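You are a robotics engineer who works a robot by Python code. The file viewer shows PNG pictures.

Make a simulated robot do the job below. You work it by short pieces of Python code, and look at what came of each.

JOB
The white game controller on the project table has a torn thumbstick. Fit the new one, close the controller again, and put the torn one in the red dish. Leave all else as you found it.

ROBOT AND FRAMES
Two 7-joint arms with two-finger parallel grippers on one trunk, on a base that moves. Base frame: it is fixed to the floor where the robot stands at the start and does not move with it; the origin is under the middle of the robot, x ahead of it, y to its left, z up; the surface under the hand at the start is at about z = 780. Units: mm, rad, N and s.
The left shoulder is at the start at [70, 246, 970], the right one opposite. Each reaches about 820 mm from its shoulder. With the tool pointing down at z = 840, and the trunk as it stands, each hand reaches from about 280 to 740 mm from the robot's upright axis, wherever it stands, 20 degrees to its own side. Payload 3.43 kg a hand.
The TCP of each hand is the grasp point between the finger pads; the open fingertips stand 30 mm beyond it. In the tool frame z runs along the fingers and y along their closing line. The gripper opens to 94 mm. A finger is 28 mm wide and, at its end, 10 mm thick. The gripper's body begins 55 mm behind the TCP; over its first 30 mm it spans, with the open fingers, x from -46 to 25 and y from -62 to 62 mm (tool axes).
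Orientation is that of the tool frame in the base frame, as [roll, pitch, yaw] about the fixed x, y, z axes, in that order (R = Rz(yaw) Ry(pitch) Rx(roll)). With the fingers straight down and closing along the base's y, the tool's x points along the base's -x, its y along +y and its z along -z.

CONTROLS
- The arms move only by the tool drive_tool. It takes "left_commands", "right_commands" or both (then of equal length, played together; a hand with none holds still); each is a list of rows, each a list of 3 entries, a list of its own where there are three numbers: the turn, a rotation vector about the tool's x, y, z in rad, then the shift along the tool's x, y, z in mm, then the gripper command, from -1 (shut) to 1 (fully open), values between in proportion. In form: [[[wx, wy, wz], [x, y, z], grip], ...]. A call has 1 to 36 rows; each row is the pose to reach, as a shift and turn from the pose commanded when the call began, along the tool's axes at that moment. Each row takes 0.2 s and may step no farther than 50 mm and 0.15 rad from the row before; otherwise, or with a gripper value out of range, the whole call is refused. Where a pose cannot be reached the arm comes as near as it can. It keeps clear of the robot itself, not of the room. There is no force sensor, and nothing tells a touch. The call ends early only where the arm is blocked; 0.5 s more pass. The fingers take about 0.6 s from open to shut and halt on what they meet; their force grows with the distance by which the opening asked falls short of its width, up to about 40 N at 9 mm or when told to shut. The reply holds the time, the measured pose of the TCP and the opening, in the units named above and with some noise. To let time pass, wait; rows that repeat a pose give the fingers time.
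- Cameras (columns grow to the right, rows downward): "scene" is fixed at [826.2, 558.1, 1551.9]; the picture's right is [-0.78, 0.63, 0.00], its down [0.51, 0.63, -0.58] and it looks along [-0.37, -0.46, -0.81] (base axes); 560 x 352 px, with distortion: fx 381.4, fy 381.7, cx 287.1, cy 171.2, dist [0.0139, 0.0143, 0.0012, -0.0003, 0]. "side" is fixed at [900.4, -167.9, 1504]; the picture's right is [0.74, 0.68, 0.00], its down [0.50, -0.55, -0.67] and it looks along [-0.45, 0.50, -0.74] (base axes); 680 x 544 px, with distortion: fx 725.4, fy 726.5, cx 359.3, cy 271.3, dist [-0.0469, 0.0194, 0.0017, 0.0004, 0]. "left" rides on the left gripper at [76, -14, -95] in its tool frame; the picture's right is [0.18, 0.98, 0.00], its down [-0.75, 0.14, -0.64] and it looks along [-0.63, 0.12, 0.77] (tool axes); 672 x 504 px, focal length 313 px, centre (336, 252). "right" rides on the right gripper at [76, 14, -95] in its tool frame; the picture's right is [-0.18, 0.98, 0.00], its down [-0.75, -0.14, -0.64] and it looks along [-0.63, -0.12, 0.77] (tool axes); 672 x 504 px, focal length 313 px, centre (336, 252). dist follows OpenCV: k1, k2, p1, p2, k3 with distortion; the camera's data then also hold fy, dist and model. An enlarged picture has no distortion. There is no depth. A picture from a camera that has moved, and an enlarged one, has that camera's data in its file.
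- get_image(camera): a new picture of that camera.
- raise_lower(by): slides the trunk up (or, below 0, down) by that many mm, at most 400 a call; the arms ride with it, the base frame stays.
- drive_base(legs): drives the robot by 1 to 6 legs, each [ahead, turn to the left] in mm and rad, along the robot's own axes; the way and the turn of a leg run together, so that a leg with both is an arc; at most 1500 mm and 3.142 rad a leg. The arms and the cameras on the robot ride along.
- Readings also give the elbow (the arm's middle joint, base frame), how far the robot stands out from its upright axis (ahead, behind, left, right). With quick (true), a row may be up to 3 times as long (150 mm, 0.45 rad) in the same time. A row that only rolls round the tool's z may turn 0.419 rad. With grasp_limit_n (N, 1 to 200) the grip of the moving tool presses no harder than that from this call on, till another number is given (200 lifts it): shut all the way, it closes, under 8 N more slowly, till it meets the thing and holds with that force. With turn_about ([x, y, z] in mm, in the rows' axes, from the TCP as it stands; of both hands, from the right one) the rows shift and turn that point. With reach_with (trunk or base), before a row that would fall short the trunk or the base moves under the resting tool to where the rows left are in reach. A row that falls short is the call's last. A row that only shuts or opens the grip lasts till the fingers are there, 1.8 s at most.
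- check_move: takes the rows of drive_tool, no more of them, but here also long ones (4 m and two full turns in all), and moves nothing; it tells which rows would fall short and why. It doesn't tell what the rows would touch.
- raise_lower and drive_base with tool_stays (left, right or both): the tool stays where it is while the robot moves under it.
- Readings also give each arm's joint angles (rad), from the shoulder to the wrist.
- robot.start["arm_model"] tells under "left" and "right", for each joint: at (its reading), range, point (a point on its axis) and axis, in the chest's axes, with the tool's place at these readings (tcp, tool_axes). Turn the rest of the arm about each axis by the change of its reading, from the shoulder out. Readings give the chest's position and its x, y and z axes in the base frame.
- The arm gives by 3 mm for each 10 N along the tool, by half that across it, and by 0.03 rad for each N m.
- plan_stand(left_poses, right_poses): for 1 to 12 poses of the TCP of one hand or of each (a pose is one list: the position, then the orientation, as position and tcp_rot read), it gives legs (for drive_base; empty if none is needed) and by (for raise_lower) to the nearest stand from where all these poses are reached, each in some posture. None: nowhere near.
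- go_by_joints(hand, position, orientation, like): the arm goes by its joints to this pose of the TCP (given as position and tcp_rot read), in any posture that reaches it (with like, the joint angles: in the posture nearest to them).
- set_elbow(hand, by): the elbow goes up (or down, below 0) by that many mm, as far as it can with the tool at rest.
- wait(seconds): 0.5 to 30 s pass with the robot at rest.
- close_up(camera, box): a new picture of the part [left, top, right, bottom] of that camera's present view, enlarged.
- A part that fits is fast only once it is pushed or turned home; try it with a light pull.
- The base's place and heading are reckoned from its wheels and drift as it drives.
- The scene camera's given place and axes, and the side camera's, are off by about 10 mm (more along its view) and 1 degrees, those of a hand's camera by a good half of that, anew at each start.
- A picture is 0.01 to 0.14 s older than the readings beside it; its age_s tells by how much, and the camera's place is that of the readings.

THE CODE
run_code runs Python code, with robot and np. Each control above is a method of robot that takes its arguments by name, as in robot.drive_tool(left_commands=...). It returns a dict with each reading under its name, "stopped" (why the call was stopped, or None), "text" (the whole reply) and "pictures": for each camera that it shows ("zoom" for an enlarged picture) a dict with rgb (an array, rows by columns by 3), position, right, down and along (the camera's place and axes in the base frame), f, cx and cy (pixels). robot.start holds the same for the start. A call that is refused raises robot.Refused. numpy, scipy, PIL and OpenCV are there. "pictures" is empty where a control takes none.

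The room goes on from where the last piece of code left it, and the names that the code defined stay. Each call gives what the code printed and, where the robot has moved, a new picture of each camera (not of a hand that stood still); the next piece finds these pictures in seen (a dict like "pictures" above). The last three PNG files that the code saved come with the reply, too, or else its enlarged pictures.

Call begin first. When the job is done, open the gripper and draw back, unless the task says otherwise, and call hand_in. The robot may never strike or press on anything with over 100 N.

Request:
begin()

```text
The code runs in /workdir/runs/start0.
time: 0.0
left_position: [453.3, 374.8, 966.2]
left_tcp_rot: [-3.141, -0.001, 3.141]
left_grip_width: 94.1
left_joint angles: [2.957, 0.026, -0.337, 1.77, 0.44, -1.407, 0.051]
left_elbow: [150.8, 263.3, 1250.0]
right_position: [424.0, 4.4, 1053.5]
right_tcp_rot: [-3.141, 0.001, 3.138]
right_grip_width: 94.0
right_joint angles: [2.409, 0.239, 1.337, 1.431, 1.665, 2.08, -2.705]
right_elbow: [266.1, -286.9, 1178.6]
trunk travel left (down, up): [-550.0, 290.0]
robot x, y, heading: [0.6, -0.2, 0.005]
stands out: [499.0, 272.0, 435.0, 357.0]
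chest position: [-0.4, -0.8, 973.9]
chest axes: [[1.0, 0.0, -0.0001], [0.0, 1.0, -0.0001], [0.0001, 0.0001, 1.0]]
at 0 s; pictures: scene, right, left, side
```

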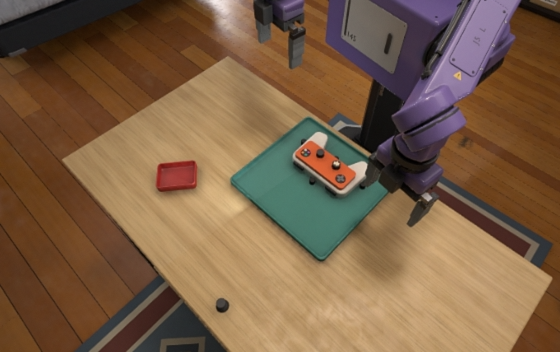

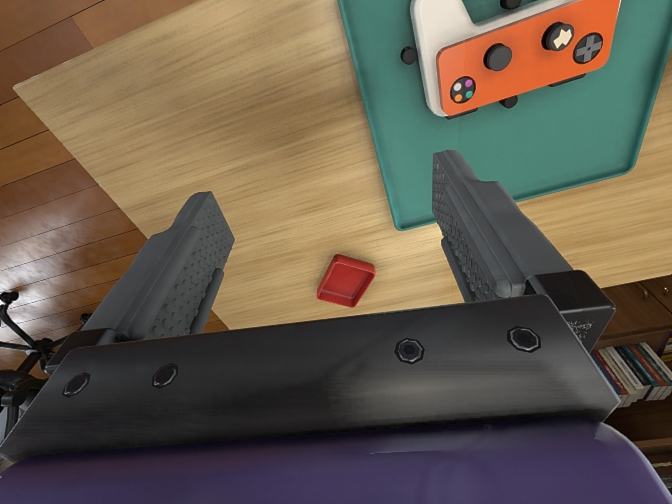

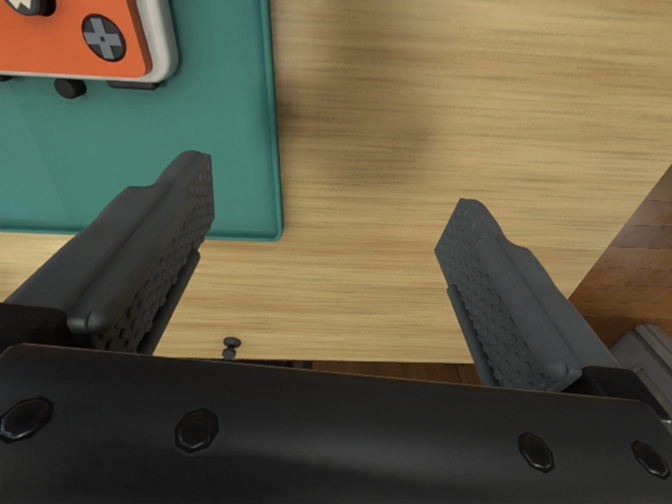

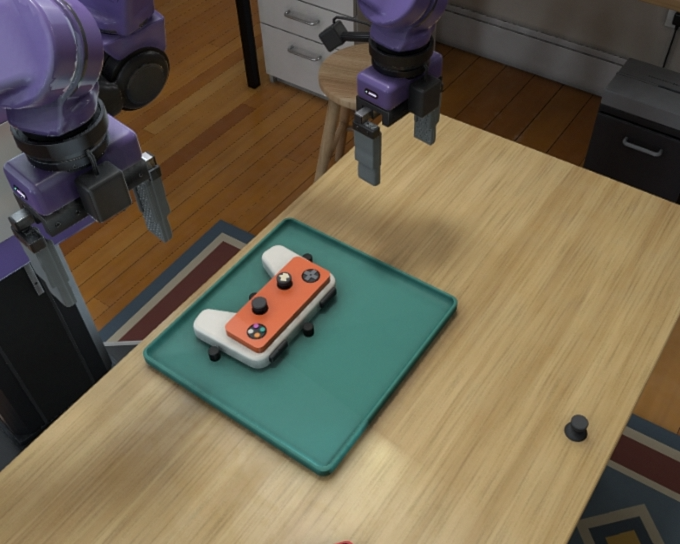

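```python
from PIL import Image
import cv2
print(robot.start.keys())
print(robot.start['arm_model'])
def save(p,name):
    Image.fromarray(np.asarray(p['rgb']).astype(np.uint8)).save(name)
r=robot.close_up(camera='side',box=[180,230,350,380]); save(r['pictures']['zoom'],'a.png'); z1=r['pictures']['zoom']
print({k:v for k,v in z1.items() if k!='rgb'}, z1['rgb'].shape)
r=robot.close_up(camera='scene',box=[280,120,380,210]); save(r['pictures']['zoom'],'b.png'); z2=r['pictures']['zoom']
r=robot.close_up(camera='right',box=[390,0,640,140]); save(r['pictures']['zoom'],'c.png'); z3=r['pictures']['zoom']
```

```text
dict_keys(['stopped', 'text', 'time', 'left_position', 'left_tcp_rot', 'left_grip_width', 'left_joint angles', 'left_elbow', 'right_position', 'right_tcp_rot', 'right_grip_width', 'right_joint angles', 'right_elbow', 'trunk travel left (down, up)', 'robot x, y, heading', 'stands out', 'chest position', 'chest axes', 'pictures', 'arm_model'])
{'left': {'at': [2.95676, 0.02653, -0.3372, 1.76976, 0.44017, -1.40656, 0.05027], 'range': [[-1.15192, 2.96706], [-0.40143, 2.56563], [-2.56563, 2.56563], [0.03491, 2.51327], [-2.86234, 2.86234], [-2.86234, 2.86234], [-3.00197, 3.00197]], 'point': [[69.9, 177.0, -3.9], [69.9, 246.2, -3.9], [85.8, 248.5, 81.5], [150.5, 263.6, 275.2], [254.6, 300.5, 262.9], [452.8, 373.0, 178.1], [452.8, 373.0, 123.1]], 'axis': [[0.0, -1.0, -0.0001], [-0.983, 0.0, 0.1837], [-0.1836, -0.0264, -0.9826], [-0.3298, 0.9434, 0.0363], [-0.8715, -0.319, 0.3725], [-0.0436, -0.8649, 0.5], [-0.0002, -0.0002, 1.0]], 'slides': [False, False, False, False, False, False, False], 'tcp': [452.8, 373.1, -11.9], 'tool_axes': [[-1.0, 0.0, -0.0002], [0.0, 1.0, 0.0002], [0.0002, 0.0002, -1.0]]}, 'right': {'at': [2.40873, 0.23859, 1.33675, 1.43065, 1.66452, 2.08113, -2.70578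], 'range': [[-1.15192, 2.96706], [-0.40143, 2.56563], [-2.56563, 2.56563], [0.03491, 2.51327], [-2.86234, 2.86234], [-2.86234, 2.86234], [-3.00197, 3.00197]], 'point': [[69.9, -177.2, -3.9], [69.9, -246.4, -3.9], [126.3, -266.9, 58.8], [267.7, -286.8, 205.7], [329.7, -201.0, 239.3], [423.9, 4.4, 265.8], [423.9, 4.4, 210.8]], 'axis': [[0.0, -1.0, -0.0001], [0.7434, 0.0001, -0.6689], [0.6499, -0.2363, 0.7223], [-0.6865, 0.2253, 0.6914], [0.4138, 0.9029, 0.1166], [-0.3642, 0.7855, -0.5004], [0.0009, 0.0002, -1.0]], 'slides': [False, False, False, False, False, False, False], 'tcp': [424.0, 4.4, 75.8], 'tool_axes': [[-1.0, 0.0011, -0.0009], [0.0011, 1.0, 0.0001], [0.0009, 0.0002, -1.0]]}}
{'position': array([ 900.4, -167.9, 1504. ]), 'right': array([0.7371, 0.6758, 0.    ]), 'down': array([ 0.5006, -0.546 , -0.6717]), 'along': array([-0.4539,  0.4951, -0.7408]), 'f': 2632.0, 'cx': 683.2, 'cy': 150.4, 'age_s': 0.116} (545, 680, 3)
at 0 s; pictures: a.png, b.png, c.png
```

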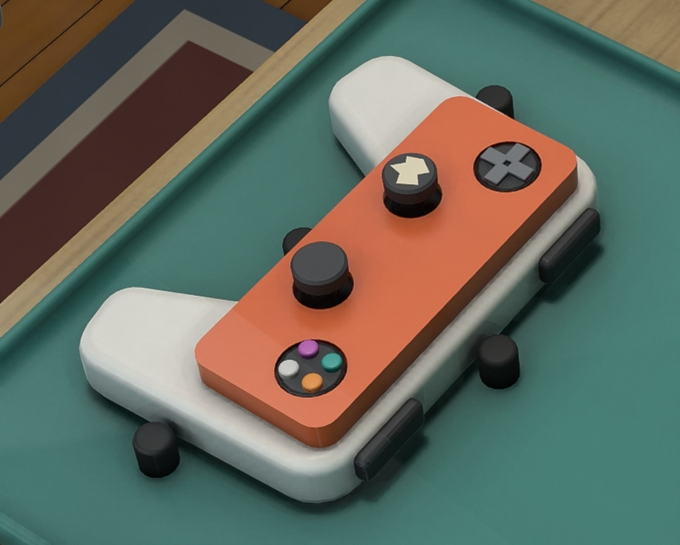

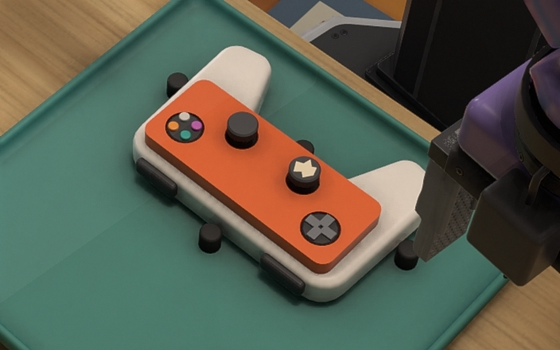

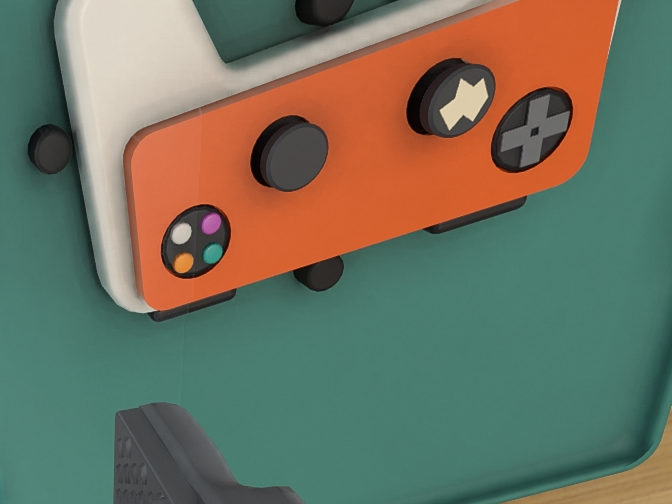

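```python
r=robot.close_up(camera='side',box=[530,385,630,465]); save(r['pictures']['zoom'],'a.png'); z4=r['pictures']['zoom']
r=robot.close_up(camera='scene',box=[190,280,260,330]); save(r['pictures']['zoom'],'b.png'); z5=r['pictures']['zoom']
r=robot.close_up(camera='left',box=[180,305,290,385]); save(r['pictures']['zoom'],'c.png'); z6=r['pictures']['zoom']
for c,p in robot.start['pictures'].items(): print(c,{k:v for k,v in p.items() if k!='rgb'})
```

```text
scene {'position': array([ 826.2,  558.1, 1551.9]), 'right': array([-0.7803,  0.6253,  0.    ]), 'down': array([ 0.5074,  0.6331, -0.5846]), 'along': array([-0.3655, -0.4562, -0.8114]), 'f': 381.4, 'cx': 287.1, 'cy': 171.2, 'fy': 381.7, 'dist': array([ 0.0139,  0.0143,  0.0012, -0.0003,  0.    ]), 'model': 'radial', 'age_s': 0.112}
right {'position': array([ 347.5,   19.2, 1148.3]), 'right': array([0.1856, 0.9826, 0.0011]), 'down': array([ 0.7527, -0.1428,  0.6426]), 'along': array([ 0.6316, -0.1184, -0.7662]), 'f': 313.3, 'cx': 336.0, 'cy': 252.0, 'age_s': 0.103}
left {'position': array([ 376.7,  360.2, 1061.6]), 'right': array([-1.842e-01,  9.829e-01, -3.000e-04]), 'down': array([0.7543, 0.1415, 0.6411]), 'along': array([ 0.6301,  0.1178, -0.7675]), 'f': 313.3, 'cx': 336.0, 'cy': 252.0, 'age_s': 0.09}
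side {'position': array([ 900.4, -167.9, 1504. ]), 'right': array([0.7371, 0.6758, 0.    ]), 'down': array([ 0.5006, -0.546 , -0.6717]), 'along': array([-0.4539,  0.4951, -0.7408]), 'f': 725.4, 'cx': 359.3, 'cy': 271.3, 'fy': 726.5, 'dist': array([-0.0469,  0.0194,  0.0017,  0.0004,  0.    ]), 'model': 'radial', 'age_s': 0.116}
at 0 s; pictures: a.png, b.png, c.png
```

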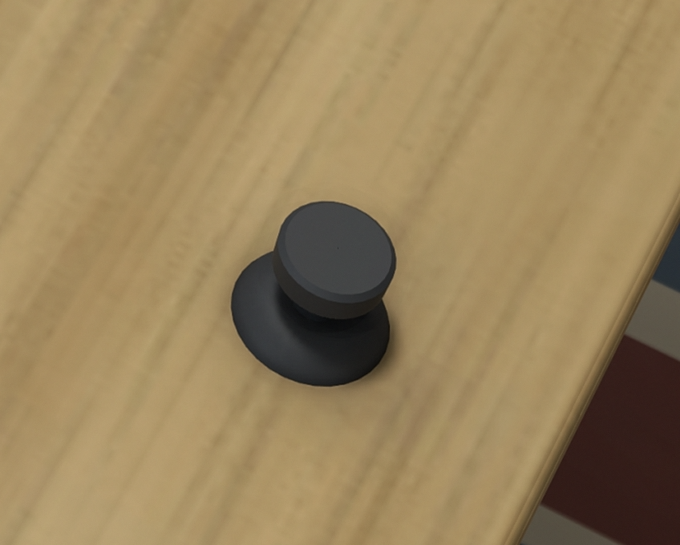

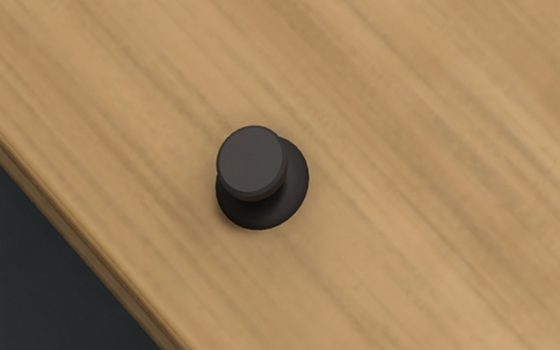

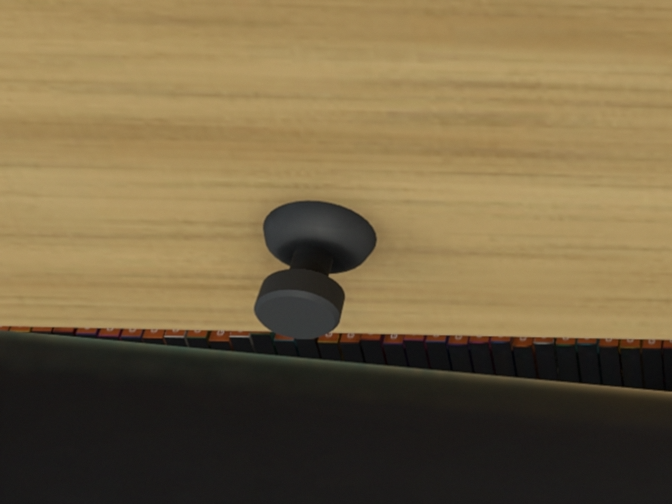

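```python
from scipy.spatial.transform import Rotation as Rot
np.set_printoptions(precision=2,suppress=True,linewidth=150)
def ray(p,uv):
    u,v=uv
    f=p['f']; fy=p.get('fy',f)
    if 'dist' in p and p['dist'] is not None:
        K=np.array([[f,0,p['cx']],[0,fy,p['cy']],[0,0,1.]])
        x,y=cv2.undistortPoints(np.array([[[u,v]]],float),K,np.array(p['dist'],float))[0,0]
    else:
        x=(u-p['cx'])/f; y=(v-p['cy'])/fy
    d=x*np.array(p['right'])+y*np.array(p['down'])+np.array(p['along'])
    return np.array(p['position'],float), d/np.linalg.norm(d)
def proj(p,X):
    d=np.array(X,float)-np.array(p['position'])
    z=d@np.array(p['along']); x=d@np.array(p['right'])/z; y=d@np.array(p['down'])/z
    f=p['f']; fy=p.get('fy',f)
    if 'dist' in p and p['dist'] is not None:
        k1,k2,p1,p2,k3=p['dist']; r2=x*x+y*y; s=1+k1*r2+k2*r2*r2+k3*r2**3
        x,y=x*s+2*p1*x*y+p2*(r2+2*x*x), y*s+p1*(r2+2*y*y)+2*p2*x*y
    return np.stack([f*x+p['cx'],fy*y+p['cy']],-1)
def tri(obs):
    A=np.zeros((3,3));b=np.zeros(3);rs=[]
    for p,uv in obs:
        o,d=ray(p,uv);M=np.eye(3)-np.outer(d,d);A+=M;b+=M@o;rs.append((o,M))
    X=np.linalg.solve(A,b)
    return X,np.array([np.linalg.norm(M@(X-o)) for o,M in rs])
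def onz(p,uv,z):
    o,d=ray(p,uv); return o+d*(z-o[2])/d[2]
S=robot.start['pictures']
for n,o in {'torn':[(z1,(410,171)),(z2,(304,168)),(z3,(463,99))],
 'good':[(z1,(320,263)),(z2,(241,125)),(z3,(296,157))],
 'dpad':[(z1,(507,163)),(z2,(320,228)),(z3,(535,131)),(S['left'],(104,38))],
 'white':[(z1,(289,368)),(z2,(185,116)),(z3,(181,233))],
 'pegfar':[(z1,(498,349)),(z2,(210,232)),(z3,(320,274)),(S['left'],(67,89))],
 'pegright':[(z1,(154,437)),(z2,(177,79)),(z3,(47,150))],
 'new':[(z4,(336,250)),(z5,(250,160)),(z6,(297,314))],
 'dish':[(S['scene'],(177,176)),(S['right'],(346,281))],
 'traycorner':[(S['scene'],(322,260)),(S['side'],(458,300)),(S['left'],(281,239)),(S['right'],(634,172))],
 'traycorner2':[(S['scene'],(231,180)),(S['side'],(326,474)),(S['right'],(398,230))],
 'traycorner3':[(S['scene'],(311,117)),(S['side'],(144,352))],
 }.items():
    print(n,*tri(o))
```

```text
torn [411.64 209.22 829.36] [11.98 13.96  7.15]
good [418.72 160.1  829.02] [12.58 13.69  7.43]
dpad [427.8  235.67 825.7 ] [15.34 13.55  5.83 12.31]
white [437.16 127.38 820.32] [13.64 14.55  7.83]
pegfar [469.65 186.09 802.96] [16.49 13.7   7.62 11.38]
pegright [408.23  86.86 796.7 ] [15.8  14.8   8.78]
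new [793.74 293.91 811.71] [ 8.51 13.   10.71]
dish [702.33 -29.16 791.17] [2.79 2.79]
traycorner [583.36 349.27 796.31] [13.88 10.2   9.73  5.23]
traycorner2 [619.31  65.54 789.77] [13.58 14.54  8.28]
traycorner3 [338.92  37.12 791.36] [17.26 17.26]
at 0 s; pictures: none, as the robot has not moved
```

```python
for i in range(5):
    r=robot.get_image(camera='left')
    p=r['pictures']['left']
    print(r.get('left_position'),r.get('left_tcp_rot'),p['position'],np.round(p['along'],4).tolist(), r.get('time'))
print(r['text'])
r=robot.wait(seconds=0.5); print(r['text'])
r=robot.wait(seconds=0.5); print(r['text'])
print(robot.plan_stand(left_poses=[[794,294,830,np.pi,0,np.pi],[412,209,850,np.pi,0,np.pi]])['text'])
print(robot.plan_stand(left_poses=[[702,-29,840,np.pi,0,np.pi],[412,209,850,np.pi,0,np.pi]])['text'])
```

```text
None None [ 376.7  360.2 1061.6] [0.6301, 0.1178, -0.7675] None
None None [ 376.7  360.2 1061.6] [0.6301, 0.1178, -0.7675] None
None None [ 376.7  360.2 1061.6] [0.6301, 0.1178, -0.7675] None
None None [ 376.7  360.2 1061.6] [0.6301, 0.1178, -0.7675] None
None None [ 376.7  360.2 1061.6] [0.6301, 0.1178, -0.7675] None
taken
time: 0.5
left_position: [454.1, 373.7, 969.2]
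left_tcp_rot: [-3.141, -0.001, 3.141]
left_grip_width: 94.1
left_joint angles: [2.958, 0.026, -0.337, 1.763, 0.443, -1.417, 0.054]
left_elbow: [149.2, 266.1, 1250.6]
right_position: [423.8, 4.1, 1056.4]
right_tcp_rot: [-3.141, 0.001, 3.138]
right_grip_width: 94.0
right_joint angles: [2.414, 0.234, 1.335, 1.421, 1.665, 2.089, -2.716]
right_elbow: [268.1, -286.2, 1180.3]
trunk travel left (down, up): [-550.0, 290.0]
robot x, y, heading: [0.6, -0.2, 0.005]
stands out: [499.0, 272.0, 435.0, 356.0]
chest position: [-0.2, -0.8, 973.9]
chest axes: [[1.0, 0.0, -0.0003], [0.0, 1.0, -0.0001], [0.0003, 0.0001, 1.0]]
time: 1.0
left_position: [454.0, 373.7, 969.2]
left_tcp_rot: [-3.141, -0.001, 3.141]
left_grip_width: 94.1
left_joint angles: [2.958, 0.026, -0.337, 1.765, 0.443, -1.417, 0.054]
left_elbow: [149.2, 266.1, 1250.6]
right_position: [423.6, 4.1, 1056.4]
right_tcp_rot: [-3.141, 0.001, 3.138]
right_grip_width: 94.0
right_joint angles: [2.414, 0.234, 1.335, 1.421, 1.665, 2.089, -2.716]
right_elbow: [268.1, -286.2, 1180.3]
trunk travel left (down, up): [-550.0, 290.0]
robot x, y, heading: [0.6, -0.2, 0.005]
stands out: [499.0, 272.0, 435.0, 356.0]
chest position: [-0.3, -0.8, 973.9]
chest axes: [[1.0, 0.0, -0.0002], [0.0, 1.0, -0.0001], [0.0002, 0.0001, 1.0]]
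legs: [[1200.0, 0.0], [0.0, 1.571]]
by: 0.0
legs: [[0.0, -1.326], [309.2, 0.0], [0.0, 1.065]]
by: 0.0
at 1 s; pictures: scene, side
```

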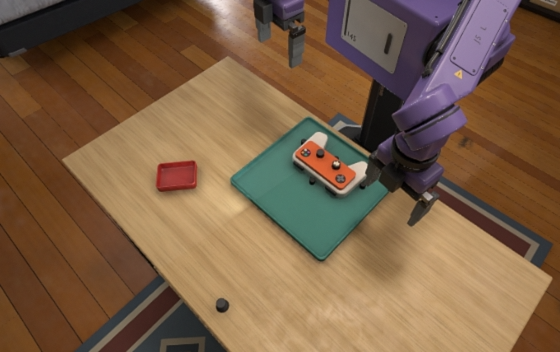

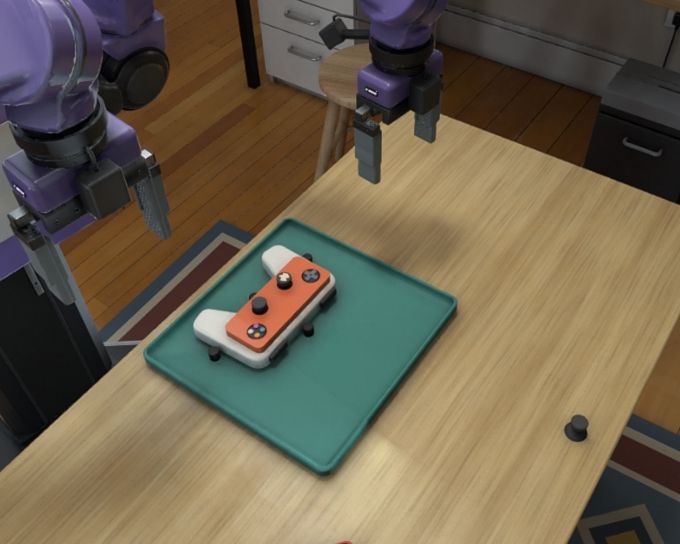

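```python
ST={}
GR={'left':1.0,'right':1.0}
def upd(r):
    for k,v in r.items():
        if k not in('pictures',): ST[k]=v
    return r
upd(r)
def pose(h):
    return np.array(ST[h+'_position'],float), Rot.from_euler('xyz',ST[h+'_tcp_rot']).as_matrix()
R0=np.diag([-1.,1,-1])
def Rz(a): return Rot.from_euler('z',a,degrees=True).as_matrix()
def Ry(a): return Rot.from_euler('y',a,degrees=True).as_matrix()
def Rx(a): return Rot.from_euler('x',a,degrees=True).as_matrix()
def down(yaw=0,tilt=0,roll=0):
    # tilt>0: fingers lean away from the camera side (forward at yaw 0)
    return Rz(yaw)@Ry(-tilt)@Rx(roll)@R0
def rows_to(h,P,R=None,g=None,step=30,astep=0.12,n=None,hold=0):
    p,Rc=pose(h)
    if R is None: R=Rc
    if g is None: g=GR[h]
    d=Rc.T@(np.array(P,float)-p); w=Rot.from_matrix(Rc.T@R).as_rotvec()
    if n is None: n=int(max(1,np.ceil(np.linalg.norm(d)/step),np.ceil(np.linalg.norm(w)/astep)))
    rows=[[(w*i/n).tolist(),(d*i/n).tolist(),float(g)] for i in range(1,n+1)]
    return rows+[rows[-1]]*hold
def show(h,r=None):
    p,R=pose(h)
    print(h,p,'rot',np.round(ST[h+'_tcp_rot'],3).tolist(),'w',ST[h+'_grip_width'],'j',np.round(ST[h+'_joint angles'],2).tolist(),'stopped',ST.get('stopped'))
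def move(h,P,R=None,g=None,step=30,astep=0.12,n=None,hold=0,verbose=True,**kw):
    rows=rows_to(h,P,R,g,step,astep,n,hold)
    if g is not None: GR[h]=g
    r=upd(robot.drive_tool(**{h+'_commands':rows},**kw))
    if verbose: show(h)
    if r['stopped']: print('STOPPED',r['text'])
    return r
def rel(h,d,g=None,**kw):
    return move(h,pose(h)[0]+np.array(d,float),None,g,**kw)
def check(h,P,R=None):
    rows=rows_to(h,P,R,step=45,astep=0.14)
    t=robot.check_move(**{h+'_commands':rows})['text']; print(h,np.round(P),t); return t
check('left',[380,230,950],down(0,0))
check('left',[420,200,950],down(0,-25))
check('left',[420,200,930],down(-90,0))
check('left',[420,200,930],down(90,0))
check('left',[794,294,830],down(0,40))
check('left',[794,294,830],down(0,30))
check('right',[430,185,850],down(100,0))
check('right',[430,185,850],down(-80,0))
check('right',[702,-29,840],down(0,0))
check('left',[702,-29,840],down(-20,25))
```

```text
left [380 230 950] left hand would fall short: row 2, 3, 4 (row 2: the arm would meet the robot's body; short by 25.0 mm and 0.0 rad; another posture of the arm reaches the last pose; with reach_with the robot looks for a place from which the rows are in reach)
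left [420 200 950] every row is in reach
left [420 200 930] left hand would fall short: row 6, 7, 8, 9, 10, 11, 12 (row 6: the arm would meet the robot's body; short by 8.0 mm and 0.07 rad; another posture of the arm reaches the last pose; with reach_with the robot looks for a place from which the rows are in reach)
left [420 200 930] left hand would fall short: row 6, 7, 8, 9, 10, 11, 12 (row 6: the arm would meet the robot's body; short by 8.0 mm and 0.07 rad; another posture of the arm reaches the last pose; with reach_with the robot looks for a place from which the rows are in reach)
left [794 294 830] every row is in reach
left [794 294 830] left hand would fall short: row 9 (row 9: the arm is stretched; short by 4.0 mm and 0.0 rad; no clear posture reaches the last pose from here; it does with the base 100.0 mm ahead and 0.0 to the left; it does with the tool turned by [0.0, -0.524, 0.0] rad about the base axes; with reach_with the robot looks for a place from which the rows are in reach)
right [430 185 850] right hand would fall short: row 4, 5, 6, 7, 8, 9, 10, 11, 12, 13 (row 4: joint 7 at its end (1 is at the shoulder); short by 11.0 mm and 0.07 rad; another posture of the arm reaches the last pose; with reach_with the robot looks for a place from which the rows are in reach)
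right [430 185 850] every row is in reach
right [702 -29 840] right hand would fall short: row 5, 6, 7, 8 (row 5: joint 7 at its end (1 is at the shoulder); short by 3.0 mm and 0.0 rad; no clear posture reaches the last pose from here; it does with the base 100.0 mm ahead and 0.0 to the left; it does with the tool turned by [0.0, -0.524, 0.0] rad about the base axes; with reach_with the robot looks for a place from which the rows are in reach)
left [702 -29 840] left hand would fall short: row 10 (row 10: the arm would meet the other arm; short by 11.0 mm and 0.017 rad; another posture of the arm reaches the last pose; with reach_with the robot looks for a place from which the rows are in reach)
at 1 s; pictures: scene, side
```

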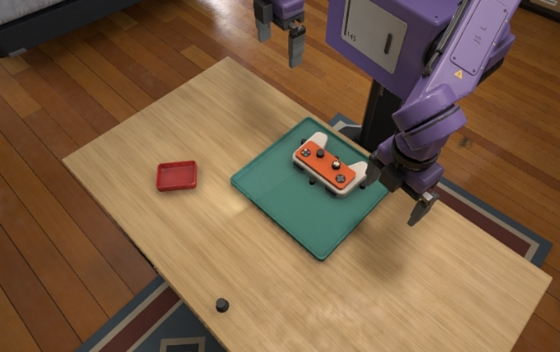

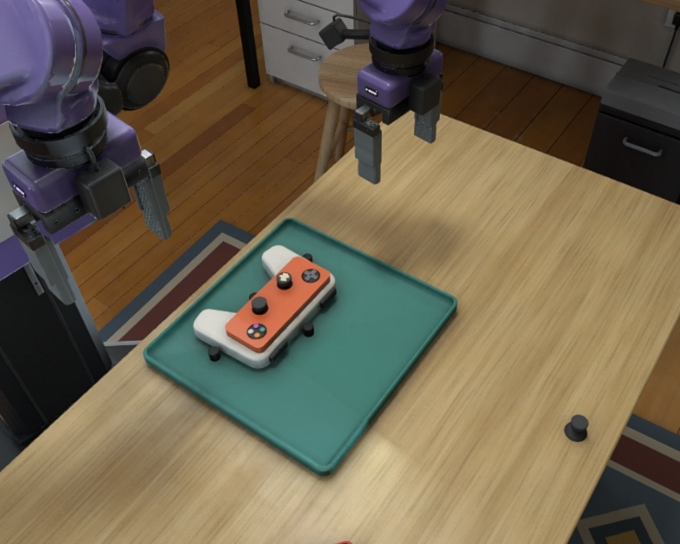

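```python
r=upd(robot.raise_lower(by=130)); print(r['text'])
check('left',[380,230,950],down(0,0))
check('left',[420,200,950],down(0,-25))
check('left',[420,200,930],down(-90,0))
check('left',[420,200,930],down(90,0))
check('left',[412,209,850],down(0,0))
check('left',[412,209,850],down(-80,0))
check('right',[430,185,850],down(-80,0))
check('right',[430,185,850],down(10,0))
```

```text
time: 3.1
left_position: [453.7, 373.0, 1097.0]
left_tcp_rot: [-3.141, -0.001, 3.141]
left_grip_width: 94.1
left_joint angles: [2.958, 0.028, -0.337, 1.763, 0.442, -1.417, 0.056]
left_elbow: [149.5, 264.5, 1379.7]
right_position: [424.0, 4.6, 1185.1]
right_tcp_rot: [-3.141, 0.001, 3.138]
right_grip_width: 94.0
right_joint angles: [2.412, 0.236, 1.339, 1.422, 1.662, 2.091, -2.714]
right_elbow: [265.1, -284.5, 1311.2]
trunk travel left (down, up): [-680.0, 160.0]
robot x, y, heading: [0.6, -0.2, 0.005]
stands out: [500.0, 272.0, 435.0, 356.0]
chest position: [-0.2, -0.2, 1103.2]
chest axes: [[1.0, 0.0, -0.0004], [0.0, 1.0, -0.0002], [0.0004, 0.0002, 1.0]]
left [380 230 950] left hand would fall short: row 4, 5 (row 4: the arm would meet the robot's body; short by 39.0 mm and 0.0 rad; another posture of the arm reaches the last pose; with reach_with the robot looks for a place from which the rows are in reach)
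left [420 200 950] every row is in reach
left [420 200 930] every row is in reach
left [420 200 930] every row is in reach
left [412 209 850] every row is in reach
left [412 209 850] every row is in reach
right [430 185 850] every row is in reach
right [430 185 850] every row is in reach
at 3 s; pictures: scene, right, left, side
```

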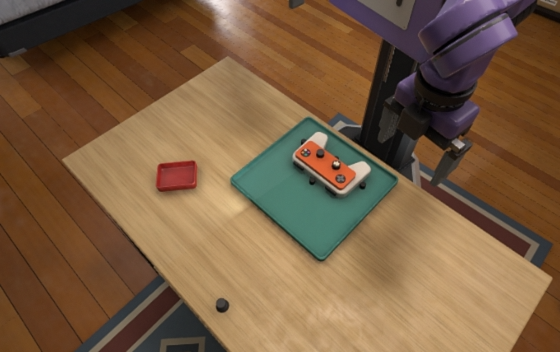

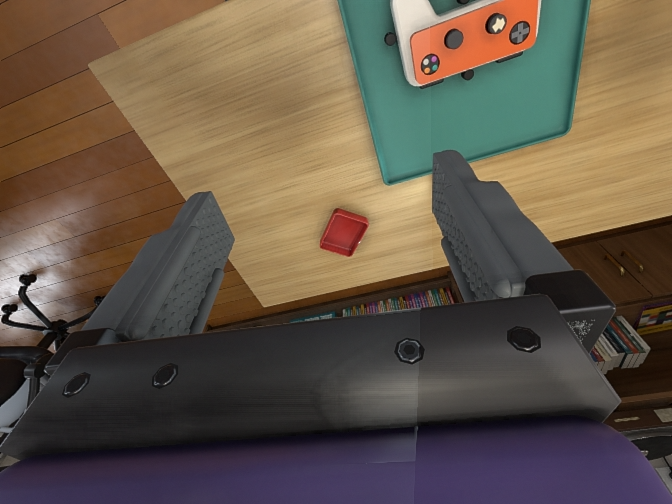

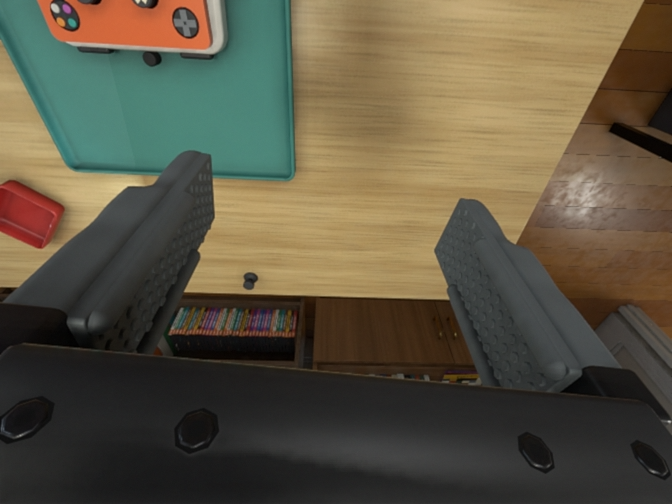

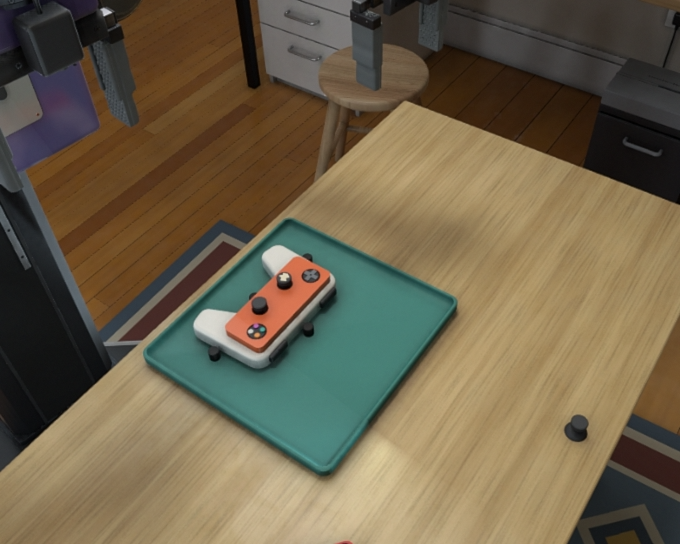

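```python
VIEWS=[]
def zoom_at(cam,X,half_mm,p=None):
    if p is None: p=robot.get_image(camera=cam)['pictures'][cam]
    uv=proj(p,X); dist=(np.array(X)-p['position'])@p['along']
    H,W=p['rgb'].shape[:2]
    hw=max(half_mm*p['f']/dist, W/12); hh=hw*H/W
    hw=min(hw,W/2); hh=min(hh,H/2)
    cx=np.clip(uv[0],hw,W-hw); cy=np.clip(uv[1],hh,H-hh)
    box=[int(round(cx-hw)),int(round(cy-hh)),int(round(cx+hw)),int(round(cy+hh))]
    return robot.close_up(camera=cam,box=box)['pictures']['zoom']
def snap(h,X=(422,185,820),half=90):
    r=upd(robot.wait(seconds=0.6))
    p=robot.get_image(camera=h)['pictures'][h]
    z=zoom_at(h,X,half,p)
    v=dict(h=h,P=pose(h)[0],R=pose(h)[1],full=p,z=z); VIEWS.append(v); return v
move('left',[430,200,960],down(0,-20))
v=snap('left'); save(v['z'],'a.png')
move('left',[420,220,930],down(-80,0))
v=snap('left'); save(v['z'],'b.png')
```

```text
left [429.8 200.6 961. ] rot [-3.14, -0.346, 3.141] w 94.1 j [2.67, -0.19, 0.01, 1.84, 0.6, -1.4, 0.35] stopped None
left [420.6 220.4 926.2] rot [-3.14, -0.005, 1.746] w 94.1 j [2.78, 0.16, 0.15, 2.15, -0.12, -0.78, -0.85] stopped None
at 10 s; pictures: scene, left, side, a.png, b.png
```

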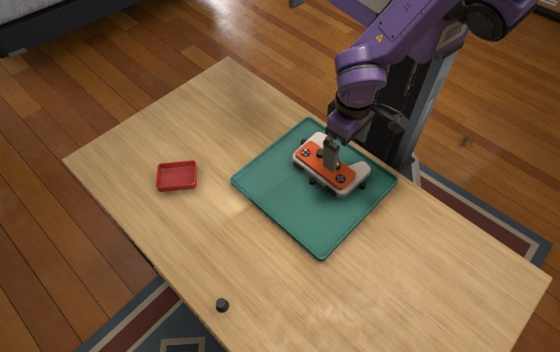

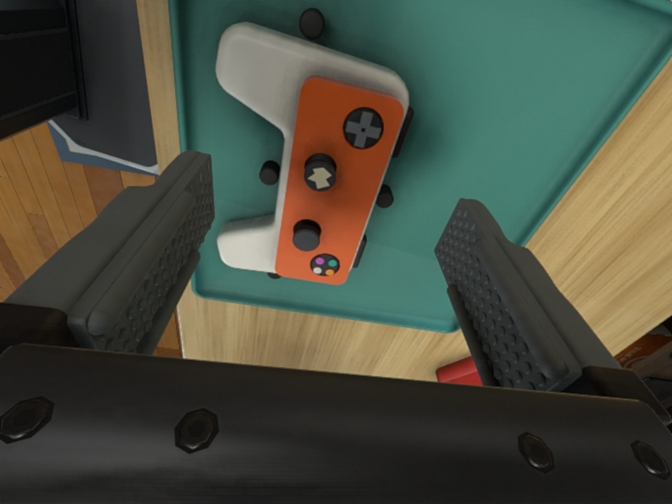

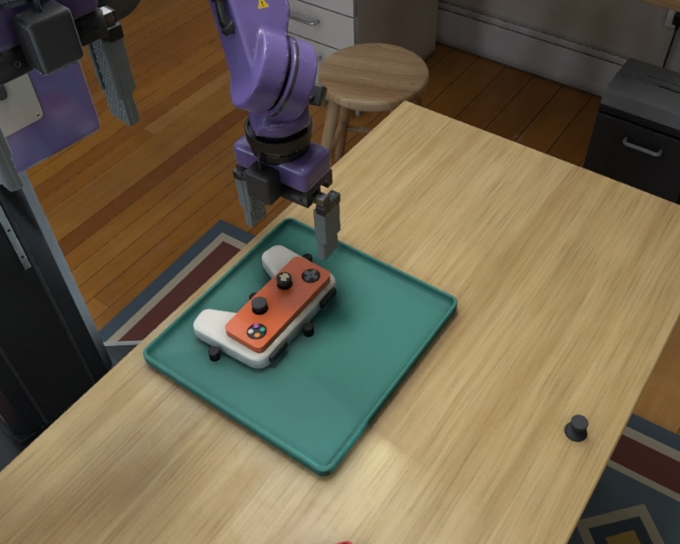

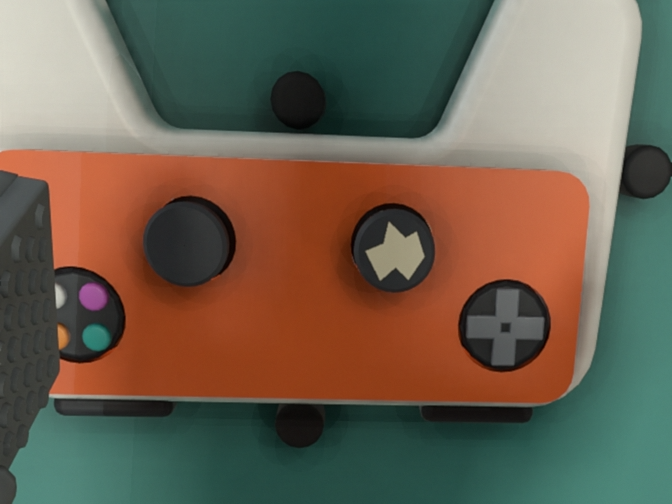

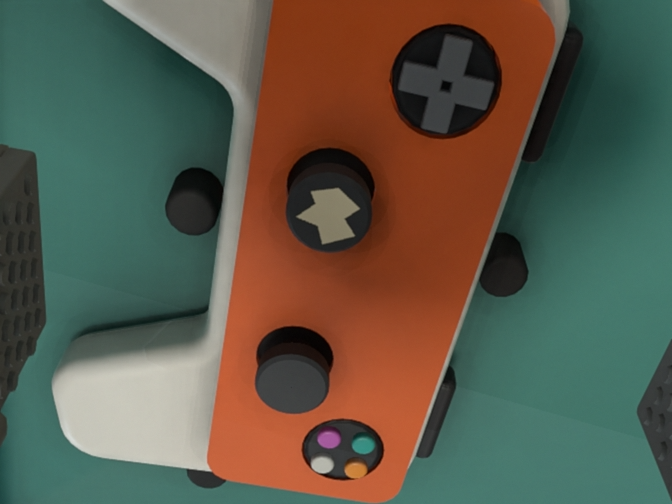

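```python
def sheet(ims,name,cols=3,scale=0.66):
    ims=[cv2.resize(np.asarray(i).astype(np.uint8),(int(672*scale),int(504*scale)),interpolation=cv2.INTER_AREA) for i in ims]
    while len(ims)%cols: ims.append(np.zeros_like(ims[0]))
    Image.fromarray(np.vstack([np.hstack(ims[i:i+cols]) for i in range(0,len(ims),cols)])).save(name)
poses=[([430,195,900],down(-80,-15)),([430,190,905],down(-130,-10)),([430,185,910],down(-175,-10)),([440,175,990],down(-175,0)),([425,200,900],down(-40,0)),([425,185,900],down(5,0)),([430,175,920],down(50,-10))]
for P,R in poses:
    t=check('left',P,R)
    if 'every row' in t:
        move('left',P,R); snap('left')
sheet([v['z']['rgb'] for v in VIEWS],'a.png')
```

```text
left [430 195 900] every row is in reach
left [428.3 193.  899.2] rot [-3.141, -0.259, 1.741] w 94.1 j [2.66, -0.15, 0.23, 2.03, -0.09, -0.86, -0.66] stopped None
left [430 190 905] every row is in reach
left [432.2 190.3 905.5] rot [-3.14, -0.176, 0.873] w 94.1 j [2.69, 0.11, 0.3, 2.15, -0.53, -0.71, -1.27] stopped None
left [430 185 910] every row is in reach
left [429.2 184.5 910.8] rot [3.14, -0.179, 0.088] w 94.1 j [2.67, 0.38, 0.37, 2.23, -0.84, -0.73, -1.85] stopped None
left [440 175 990] every row is in reach
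left [438.6 174.5 990.3] rot [3.139, -0.001, 0.084] w 94.1 j [2.7, 0.47, 0.5, 2.02, -0.38, -1.22, -1.98] stopped None
left [425 200 900] every row is in reach
left [426.7 200.6 899.1] rot [-3.141, 0.002, 2.447] w 94.1 j [2.71, -0.08, 0.1, 2.12, 0.23, -0.68, -0.44] stopped None
left [425 185 900] every row is in reach
left [424.2 186.7 901. ] rot [3.133, 0.001, -3.054] w 94.1 j [2.72, -0.21, 0.1, 2.12, 0.43, -0.7, 0.24] stopped None
left [430 175 920] every row is in reach
left [430.  174.4 919.3] rot [3.14, -0.177, -2.263] w 94.1 j [2.7, -0.17, 0.05, 2.02, 0.63, -0.94, 0.95] stopped None
at 29 s; pictures: scene, left, side, a.png
```

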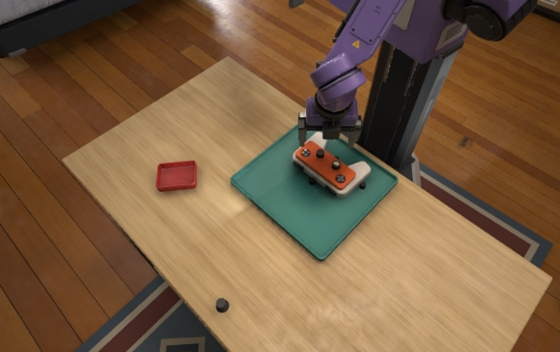

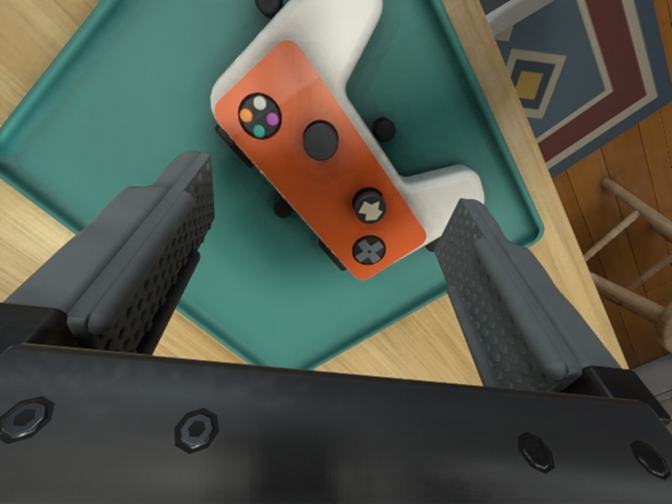

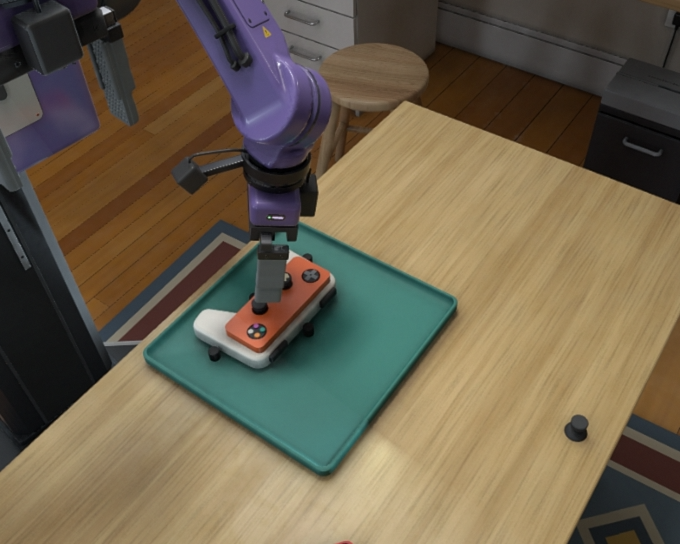

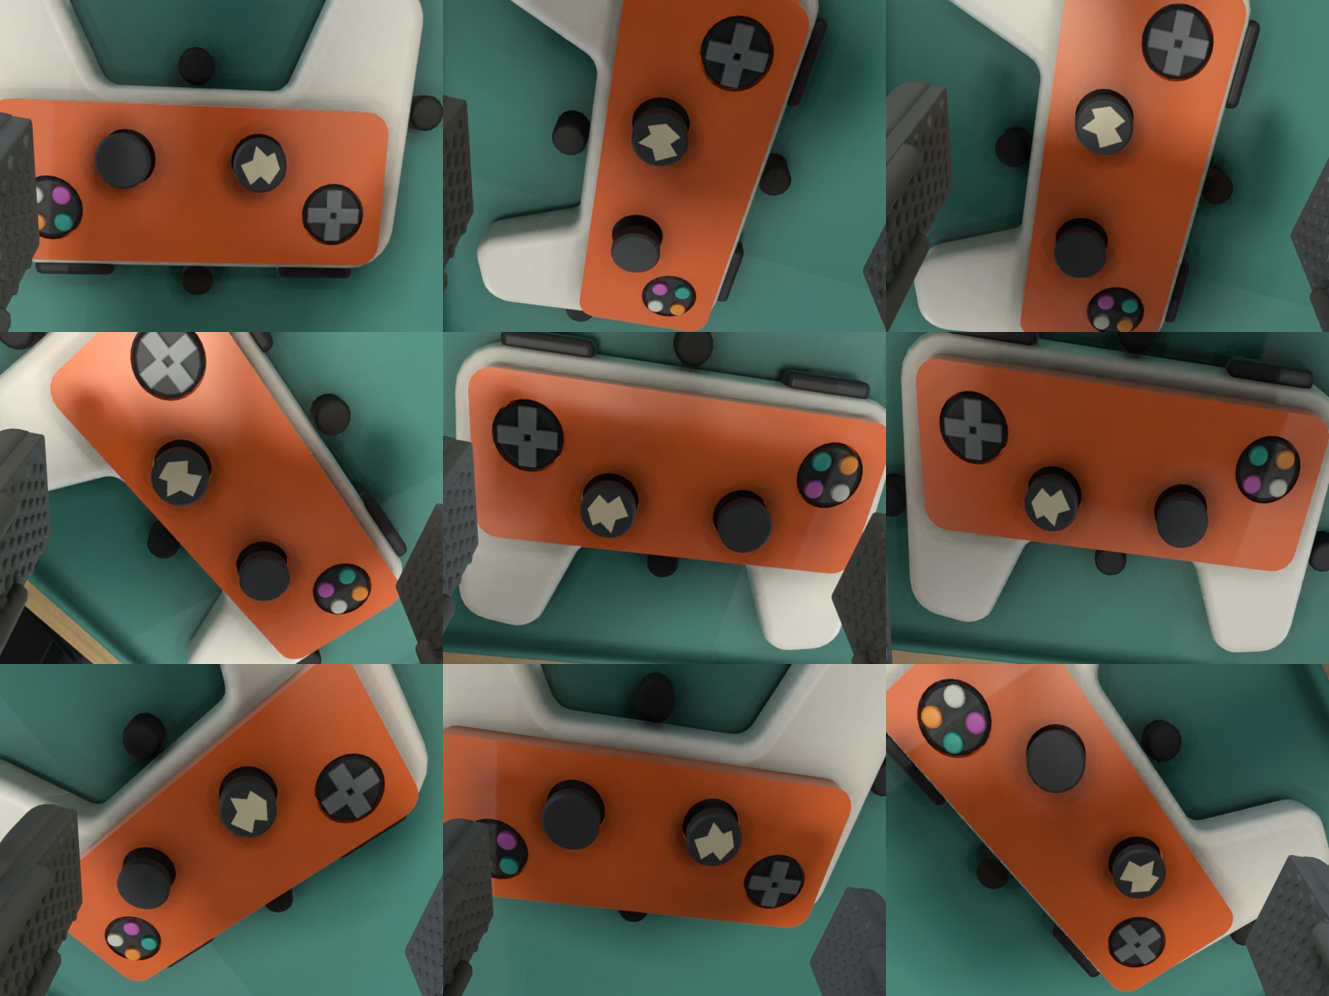

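```python
from scipy import ndimage as ndi
from scipy.optimize import least_squares
def blob(img,seed,kind):
    im=cv2.GaussianBlur(np.asarray(img).astype(np.float32),(0,0),1.0)
    u,v=int(round(seed[0])),int(round(seed[1]))
    rad={'torn':50,'mag':28,'teal':28,'dpad':14}[kind]
    y0,y1,x0,x1=max(0,v-rad),v+rad+1,max(0,u-rad),u+rad+1
    s=im[y0:y1,x0:x1]
    if kind=='torn': f=s[...,1]-np.maximum(0,s[...,0]-1.25*s[...,1])*2
    elif kind=='mag': f=np.minimum(s[...,0],s[...,2])-s[...,1]
    elif kind=='teal': f=s[...,1]-s[...,0]
    else: f=-s.mean(2)
    cv,cu=v-y0,u-x0
    if kind=='dpad':
        w=f[cv-4:cv+5,cu-4:cu+5]; i=np.unravel_index(w.argmax(),w.shape); cv+=i[0]-4; cu+=i[1]-4
        th=(f[cv,cu]+np.percentile(f,35))/2
    elif kind=='torn': th=(f[cv,cu]+45)/2
    else: th=f[cv,cu]*0.45
    lab,n=ndi.label(f>th); m=lab==lab[cv,cu]
    yy,xx=np.nonzero(m)
    return (xx.mean()+x0,yy.mean()+y0),m.sum()
seeds=[[(260,164),(333,216),(62,195),(64,222)],[(659,141),(737,57),(660,290),(682,293)],[(1103,125),(1178,43),(1105,303),(1128,306)],
[(181,478),(168,361),(326,590),(347,577)],[(608,513),(527,437),(814,489),(821,462)],[(1051,505),(972,429),(1252,484),(1258,456)],
[(249,812),(350,791),(131,929),(149,944)],[(714,843),(774,885),(506,841),(509,866)],[(1139,876),(1137,944),(976,723),(953,743)]]
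KINDS=['torn','dpad','mag','teal']
for i,(v,sd) in enumerate(zip(VIEWS,seeds)):
    v['f']={}
    for k,s in zip(KINDS,sd):
        uv=((s[0]-443*(i%3))*672/443,(s[1]-332*(i//3))*504/332)
        c,a=blob(v['z']['rgb'],uv,k); v['f'][k]=c
        print(i,k,np.round(uv),np.round(c,1),a,end=' | ')
    print()
CAL={'left':np.zeros(6),'right':np.zeros(6)}
def corr(p,c):
    # c: shift (camera axes, mm), turn (camera axes, deg)
    M=np.stack([p['right'],p['down'],p['along']],1).astype(float)
    U,_,Vt=np.linalg.svd(M); M=U@Vt
    M2=M@Rot.from_rotvec(np.radians(c[3:6])).as_matrix()
    q=dict(p); q['position']=np.array(p['position'])+M@c[:3]; q['right'],q['down'],q['along']=M2.T
    q['cx']=p['cx']-0.5; q['cy']=p['cy']-0.5
    return q
def res(x,views):
    c=x[:6]; X=x[6:].reshape(-1,3); out=[]
    for v in views:
        q=corr(v['z'],c)
        for k,Xk in zip(KINDS,X):
            if k in v['f']:
                d=(Xk-q['position'])@q['along']
                out+=list((proj(q,Xk)-v['f'][k])*d/q['f'])
    return np.r_[out,c[:3]/6*0.3,c[3:]/0.6*0.3]
x0=np.r_[np.zeros(6),412,209,829,428,236,825,430,135,820,440,135,820]
s=least_squares(res,x0,args=(VIEWS,)); print(s.x[:6]); print(s.x[6:].reshape(-1,3)); print(s.fun[:-6].reshape(len(VIEWS),-1))
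print('sd',np.sqrt(np.diag(np.linalg.inv(s.jac.T@s.jac)))*s.fun[:-6].std())
for v in VIEWS: print(v['R'].T@(v['z']['position']-v['P']), np.round(v['R'].T@v['z']['along'],4).tolist())
```

```text
0 torn [394. 249.] [396.3 253.5] 1930 | 0 dpad [505. 328.] [505.  327.1] 79 | 0 mag [ 94. 296.] [ 92.8 296.1] 641 | 0 teal [ 97. 337.] [ 95.8 336.8] 599 | 
1 torn [328. 214.] [330.3 214.2] 1974 | 1 dpad [446.  87.] [445.7  85.8] 93 | 1 mag [329. 440.] [328.6 438.5] 359 | 1 teal [363. 445.] [362.8 444.2] 345 | 
2 torn [329. 190.] [332.3 190.4] 2307 | 2 dpad [443.  65.] [442.8  66.1] 133 | 2 mag [332. 460.] [333.1 458.4] 446 | 2 teal [367. 465.] [369.1 463.8] 424 | 
3 torn [275. 222.] [272.3 222. ] 2133 | 3 dpad [255.  44.] [254.1  44.4] 184 | 3 mag [495. 392.] [494.  391.1] 462 | 3 teal [526. 372.] [526.1 370.7] 478 | 
4 torn [250. 275.] [248.1 272.9] 1938 | 4 dpad [127. 159.] [127.5 160.5] 96 | 4 mag [563. 238.] [562.2 238.4] 637 | 4 teal [573. 197.] [574.2 196.9] 658 | 
5 torn [250. 263.] [247.9 262.9] 1823 | 5 dpad [130. 147.] [131.5 148.9] 102 | 5 mag [555. 231.] [554.6 230.7] 632 | 5 teal [564. 188.] [564.9 188.1] 657 | 
6 torn [378. 225.] [378.  223.5] 2162 | 6 dpad [531. 193.] [531.  193.5] 82 | 6 mag [199. 402.] [199.3 401.2] 400 | 6 teal [226. 425.] [225.5 423.9] 363 | 
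7 torn [411. 272.] [412.6 271.7] 1889 | 7 dpad [502. 335.] [502.7 335.1] 53 | 7 mag [ 96. 269.] [ 96.  267.6] 665 | 7 teal [100. 307.] [ 99.4 305.9] 551 | 
8 torn [384. 322.] [384.8 322.6] 1709 | 8 dpad [381. 425.] [381.  426.1] 54 | 8 mag [137.  90.] [135.8  89.2] 862 | 8 teal [102. 120.] [101.7 119.2] 817 | 
[-1.56 -1.25 14.58  0.54  0.93 -0.15]
[[417.47 202.68 834.78]
 [432.27 234.64 823.62]
 [442.16 130.45 823.31]
 [452.29 131.93 823.41]]
[[ 0.26 -0.2   0.42 -0.13 -0.37 -0.05 -0.33 -0.  ]
 [ 0.1  -0.06  0.08  0.03  0.02 -0.02  0.05  0.03]
 [-0.25  0.73 -0.3   0.61 -0.37  0.68 -0.34  0.7 ]
 [-0.58 -0.63 -0.61 -0.68 -0.55 -0.57 -0.54 -0.57]
 [ 0.79 -0.36  0.87 -0.16  0.44 -0.43  0.38 -0.4 ]
 [-0.37  0.13 -0.5  -0.01  0.21  0.17  0.21  0.12]
 [ 0.22 -0.13  0.1  -0.01  0.26 -0.43  0.23 -0.39]
 [-0.73  0.3  -0.87  0.25 -0.12  0.46 -0.13  0.32]
 [ 0.58  0.12  0.61  0.07  0.57  0.24  0.59  0.25]]
sd [0.56 0.59 0.96 0.15 0.19 0.23 0.17 0.17 0.77 0.26 0.29 0.77 0.31 0.38 0.75 0.33 0.38 0.75]
[ 76.96 -14.49 -95.41] [-0.6311, 0.1186, 0.7667]
[ 76.43 -15.55 -95.49] [-0.6315, 0.1178, 0.7665]
[ 77.15 -14.03 -94.5 ] [-0.6311, 0.1195, 0.7664]
[ 75.2  -14.96 -95.44] [-0.63, 0.1205, 0.7672]
[ 76.24 -16.11 -96.19] [-0.6332, 0.1179, 0.765]
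[ 77.4  -14.3  -96.81] [-0.6303, 0.1156, 0.7677]
[ 77.08 -14.31 -96.65] [-0.6305, 0.1191, 0.767]
[ 76.71 -14.67 -95.71] [-0.6283, 0.117, 0.7691]
[ 76.61 -15.58 -95.94] [-0.6314, 0.1167, 0.7666]
at 29 s; pictures: none, as the robot has not moved
```

```python
NOM={}
for h in ['left','right']:
    sg=1 if h=='left' else -1
    p=S[h]; Rr=Rot.from_euler('xyz',robot.start[h+'_tcp_rot']).as_matrix()
    M=np.stack([p['right'],p['down'],p['along']],1)
    print(Rr.T@(p['position']-np.array(robot.start[h+'_position'])), np.round(Rr.T@M,4).tolist())
    NOM[h]=(np.array([76.5,-14.3*sg,-95.3]),Rr.T@M)
def fromtcp(p,h,P,R):
    q=dict(p); q['position']=P+R@NOM[h][0]; q['right'],q['down'],q['along']=(R@NOM[h][1]).T; return q
V2=[dict(v,z=fromtcp(v['z'],'left',v['P'],v['R'])) for v in VIEWS]
s2=least_squares(res,x0,args=(V2,)); print(s2.x[:6]); print(s2.x[6:].reshape(-1,3)); print(s2.fun[:-6].reshape(len(VIEWS),-1)); print(s.fun[:-6].std(),s2.fun[:-6].std())
for i in range(4):
    r=upd(robot.wait(seconds=0.5)); p=robot.get_image(camera='left')['pictures']['left']; P,R=pose('left')
    z=zoom_at('left',(422,185,820),90,p)
    print(P,p['position'],R.T@(p['position']-P),np.round(p['along'],4).tolist(),blob(z['rgb'],(385,322),'torn'),z['cx'],z['cy'])
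```

```text
[ 76.69 -14.7  -95.31] [[0.1848, -0.7536, -0.6308], [0.9828, 0.1416, 0.1186], [-0.0001, -0.6419, 0.7668]]
[ 76.46  14.47 -94.89] [[-0.1821, -0.7539, -0.6313], [0.9833, -0.1405, -0.1157], [-0.0015, -0.6418, 0.7669]]
[-1.56  1.2  16.09  1.19  0.71 -0.04]
[[417.78 202.2  836.37]
 [432.41 233.73 824.86]
 [441.98 131.02 824.5 ]
 [451.96 132.45 824.57]]
[[ 0.58 -0.3   0.7  -0.13  0.4  -0.28  0.38 -0.27]
 [-0.58  0.65 -0.74  0.66 -0.59  0.79 -0.58  0.85]
 [ 0.97 -0.07  0.82 -0.08  0.92 -0.01  0.95  0.03]
 [-0.06  0.27  0.03  0.42 -0.18  0.33 -0.21  0.33]
 [-0.38  0.28 -0.23  0.36 -0.65  0.17 -0.76  0.16]
 [-0.18 -0.18 -0.27 -0.39  0.3  -0.32  0.27 -0.39]
 [ 0.58 -0.15  0.68 -0.27  0.64  0.    0.64  0.09]
 [-0.85 -0.62 -0.91 -0.68 -0.22 -0.63 -0.24 -0.76]
 [-0.34  0.06 -0.32  0.2  -0.3  -0.05 -0.28 -0.06]]
0.4125317942813344 0.48464254790841016
[429.9 174.4 919.2] [ 404.2  119.6 1027.1] [ 76.53 -15.52 -95.96] [0.2236, 0.4482, -0.8655] ((np.float64(384.8797653958944), np.float64(323.316715542522)), np.int64(1705)) 296.7 428.0
[429.9 174.4 919.2] [ 404.2  119.6 1027.1] [ 76.53 -15.52 -95.96] [0.2236, 0.4482, -0.8655] ((np.float64(384.82366863905327), np.float64(323.3538461538462)), np.int64(1690)) 296.7 428.0
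[429.9 174.5 919.2] [ 404.2  119.6 1027.1] [ 76.61 -15.58 -95.94] [0.2236, 0.4481, -0.8655] ((np.float64(384.8217821782178), np.float64(323.1834595224228)), np.int64(1717)) 296.7 428.0
[429.9 174.5 919.2] [ 404.2  119.6 1027.1] [ 76.61 -15.58 -95.94] [0.2236, 0.4481, -0.8655] ((np.float64(384.75217643644805), np.float64(323.1967498549042)), np.int64(1723)) 296.7 428.0
at 31 s; pictures: scene, side, 089_zoom.png, 092_zoom.png, 095_zoom.png
```

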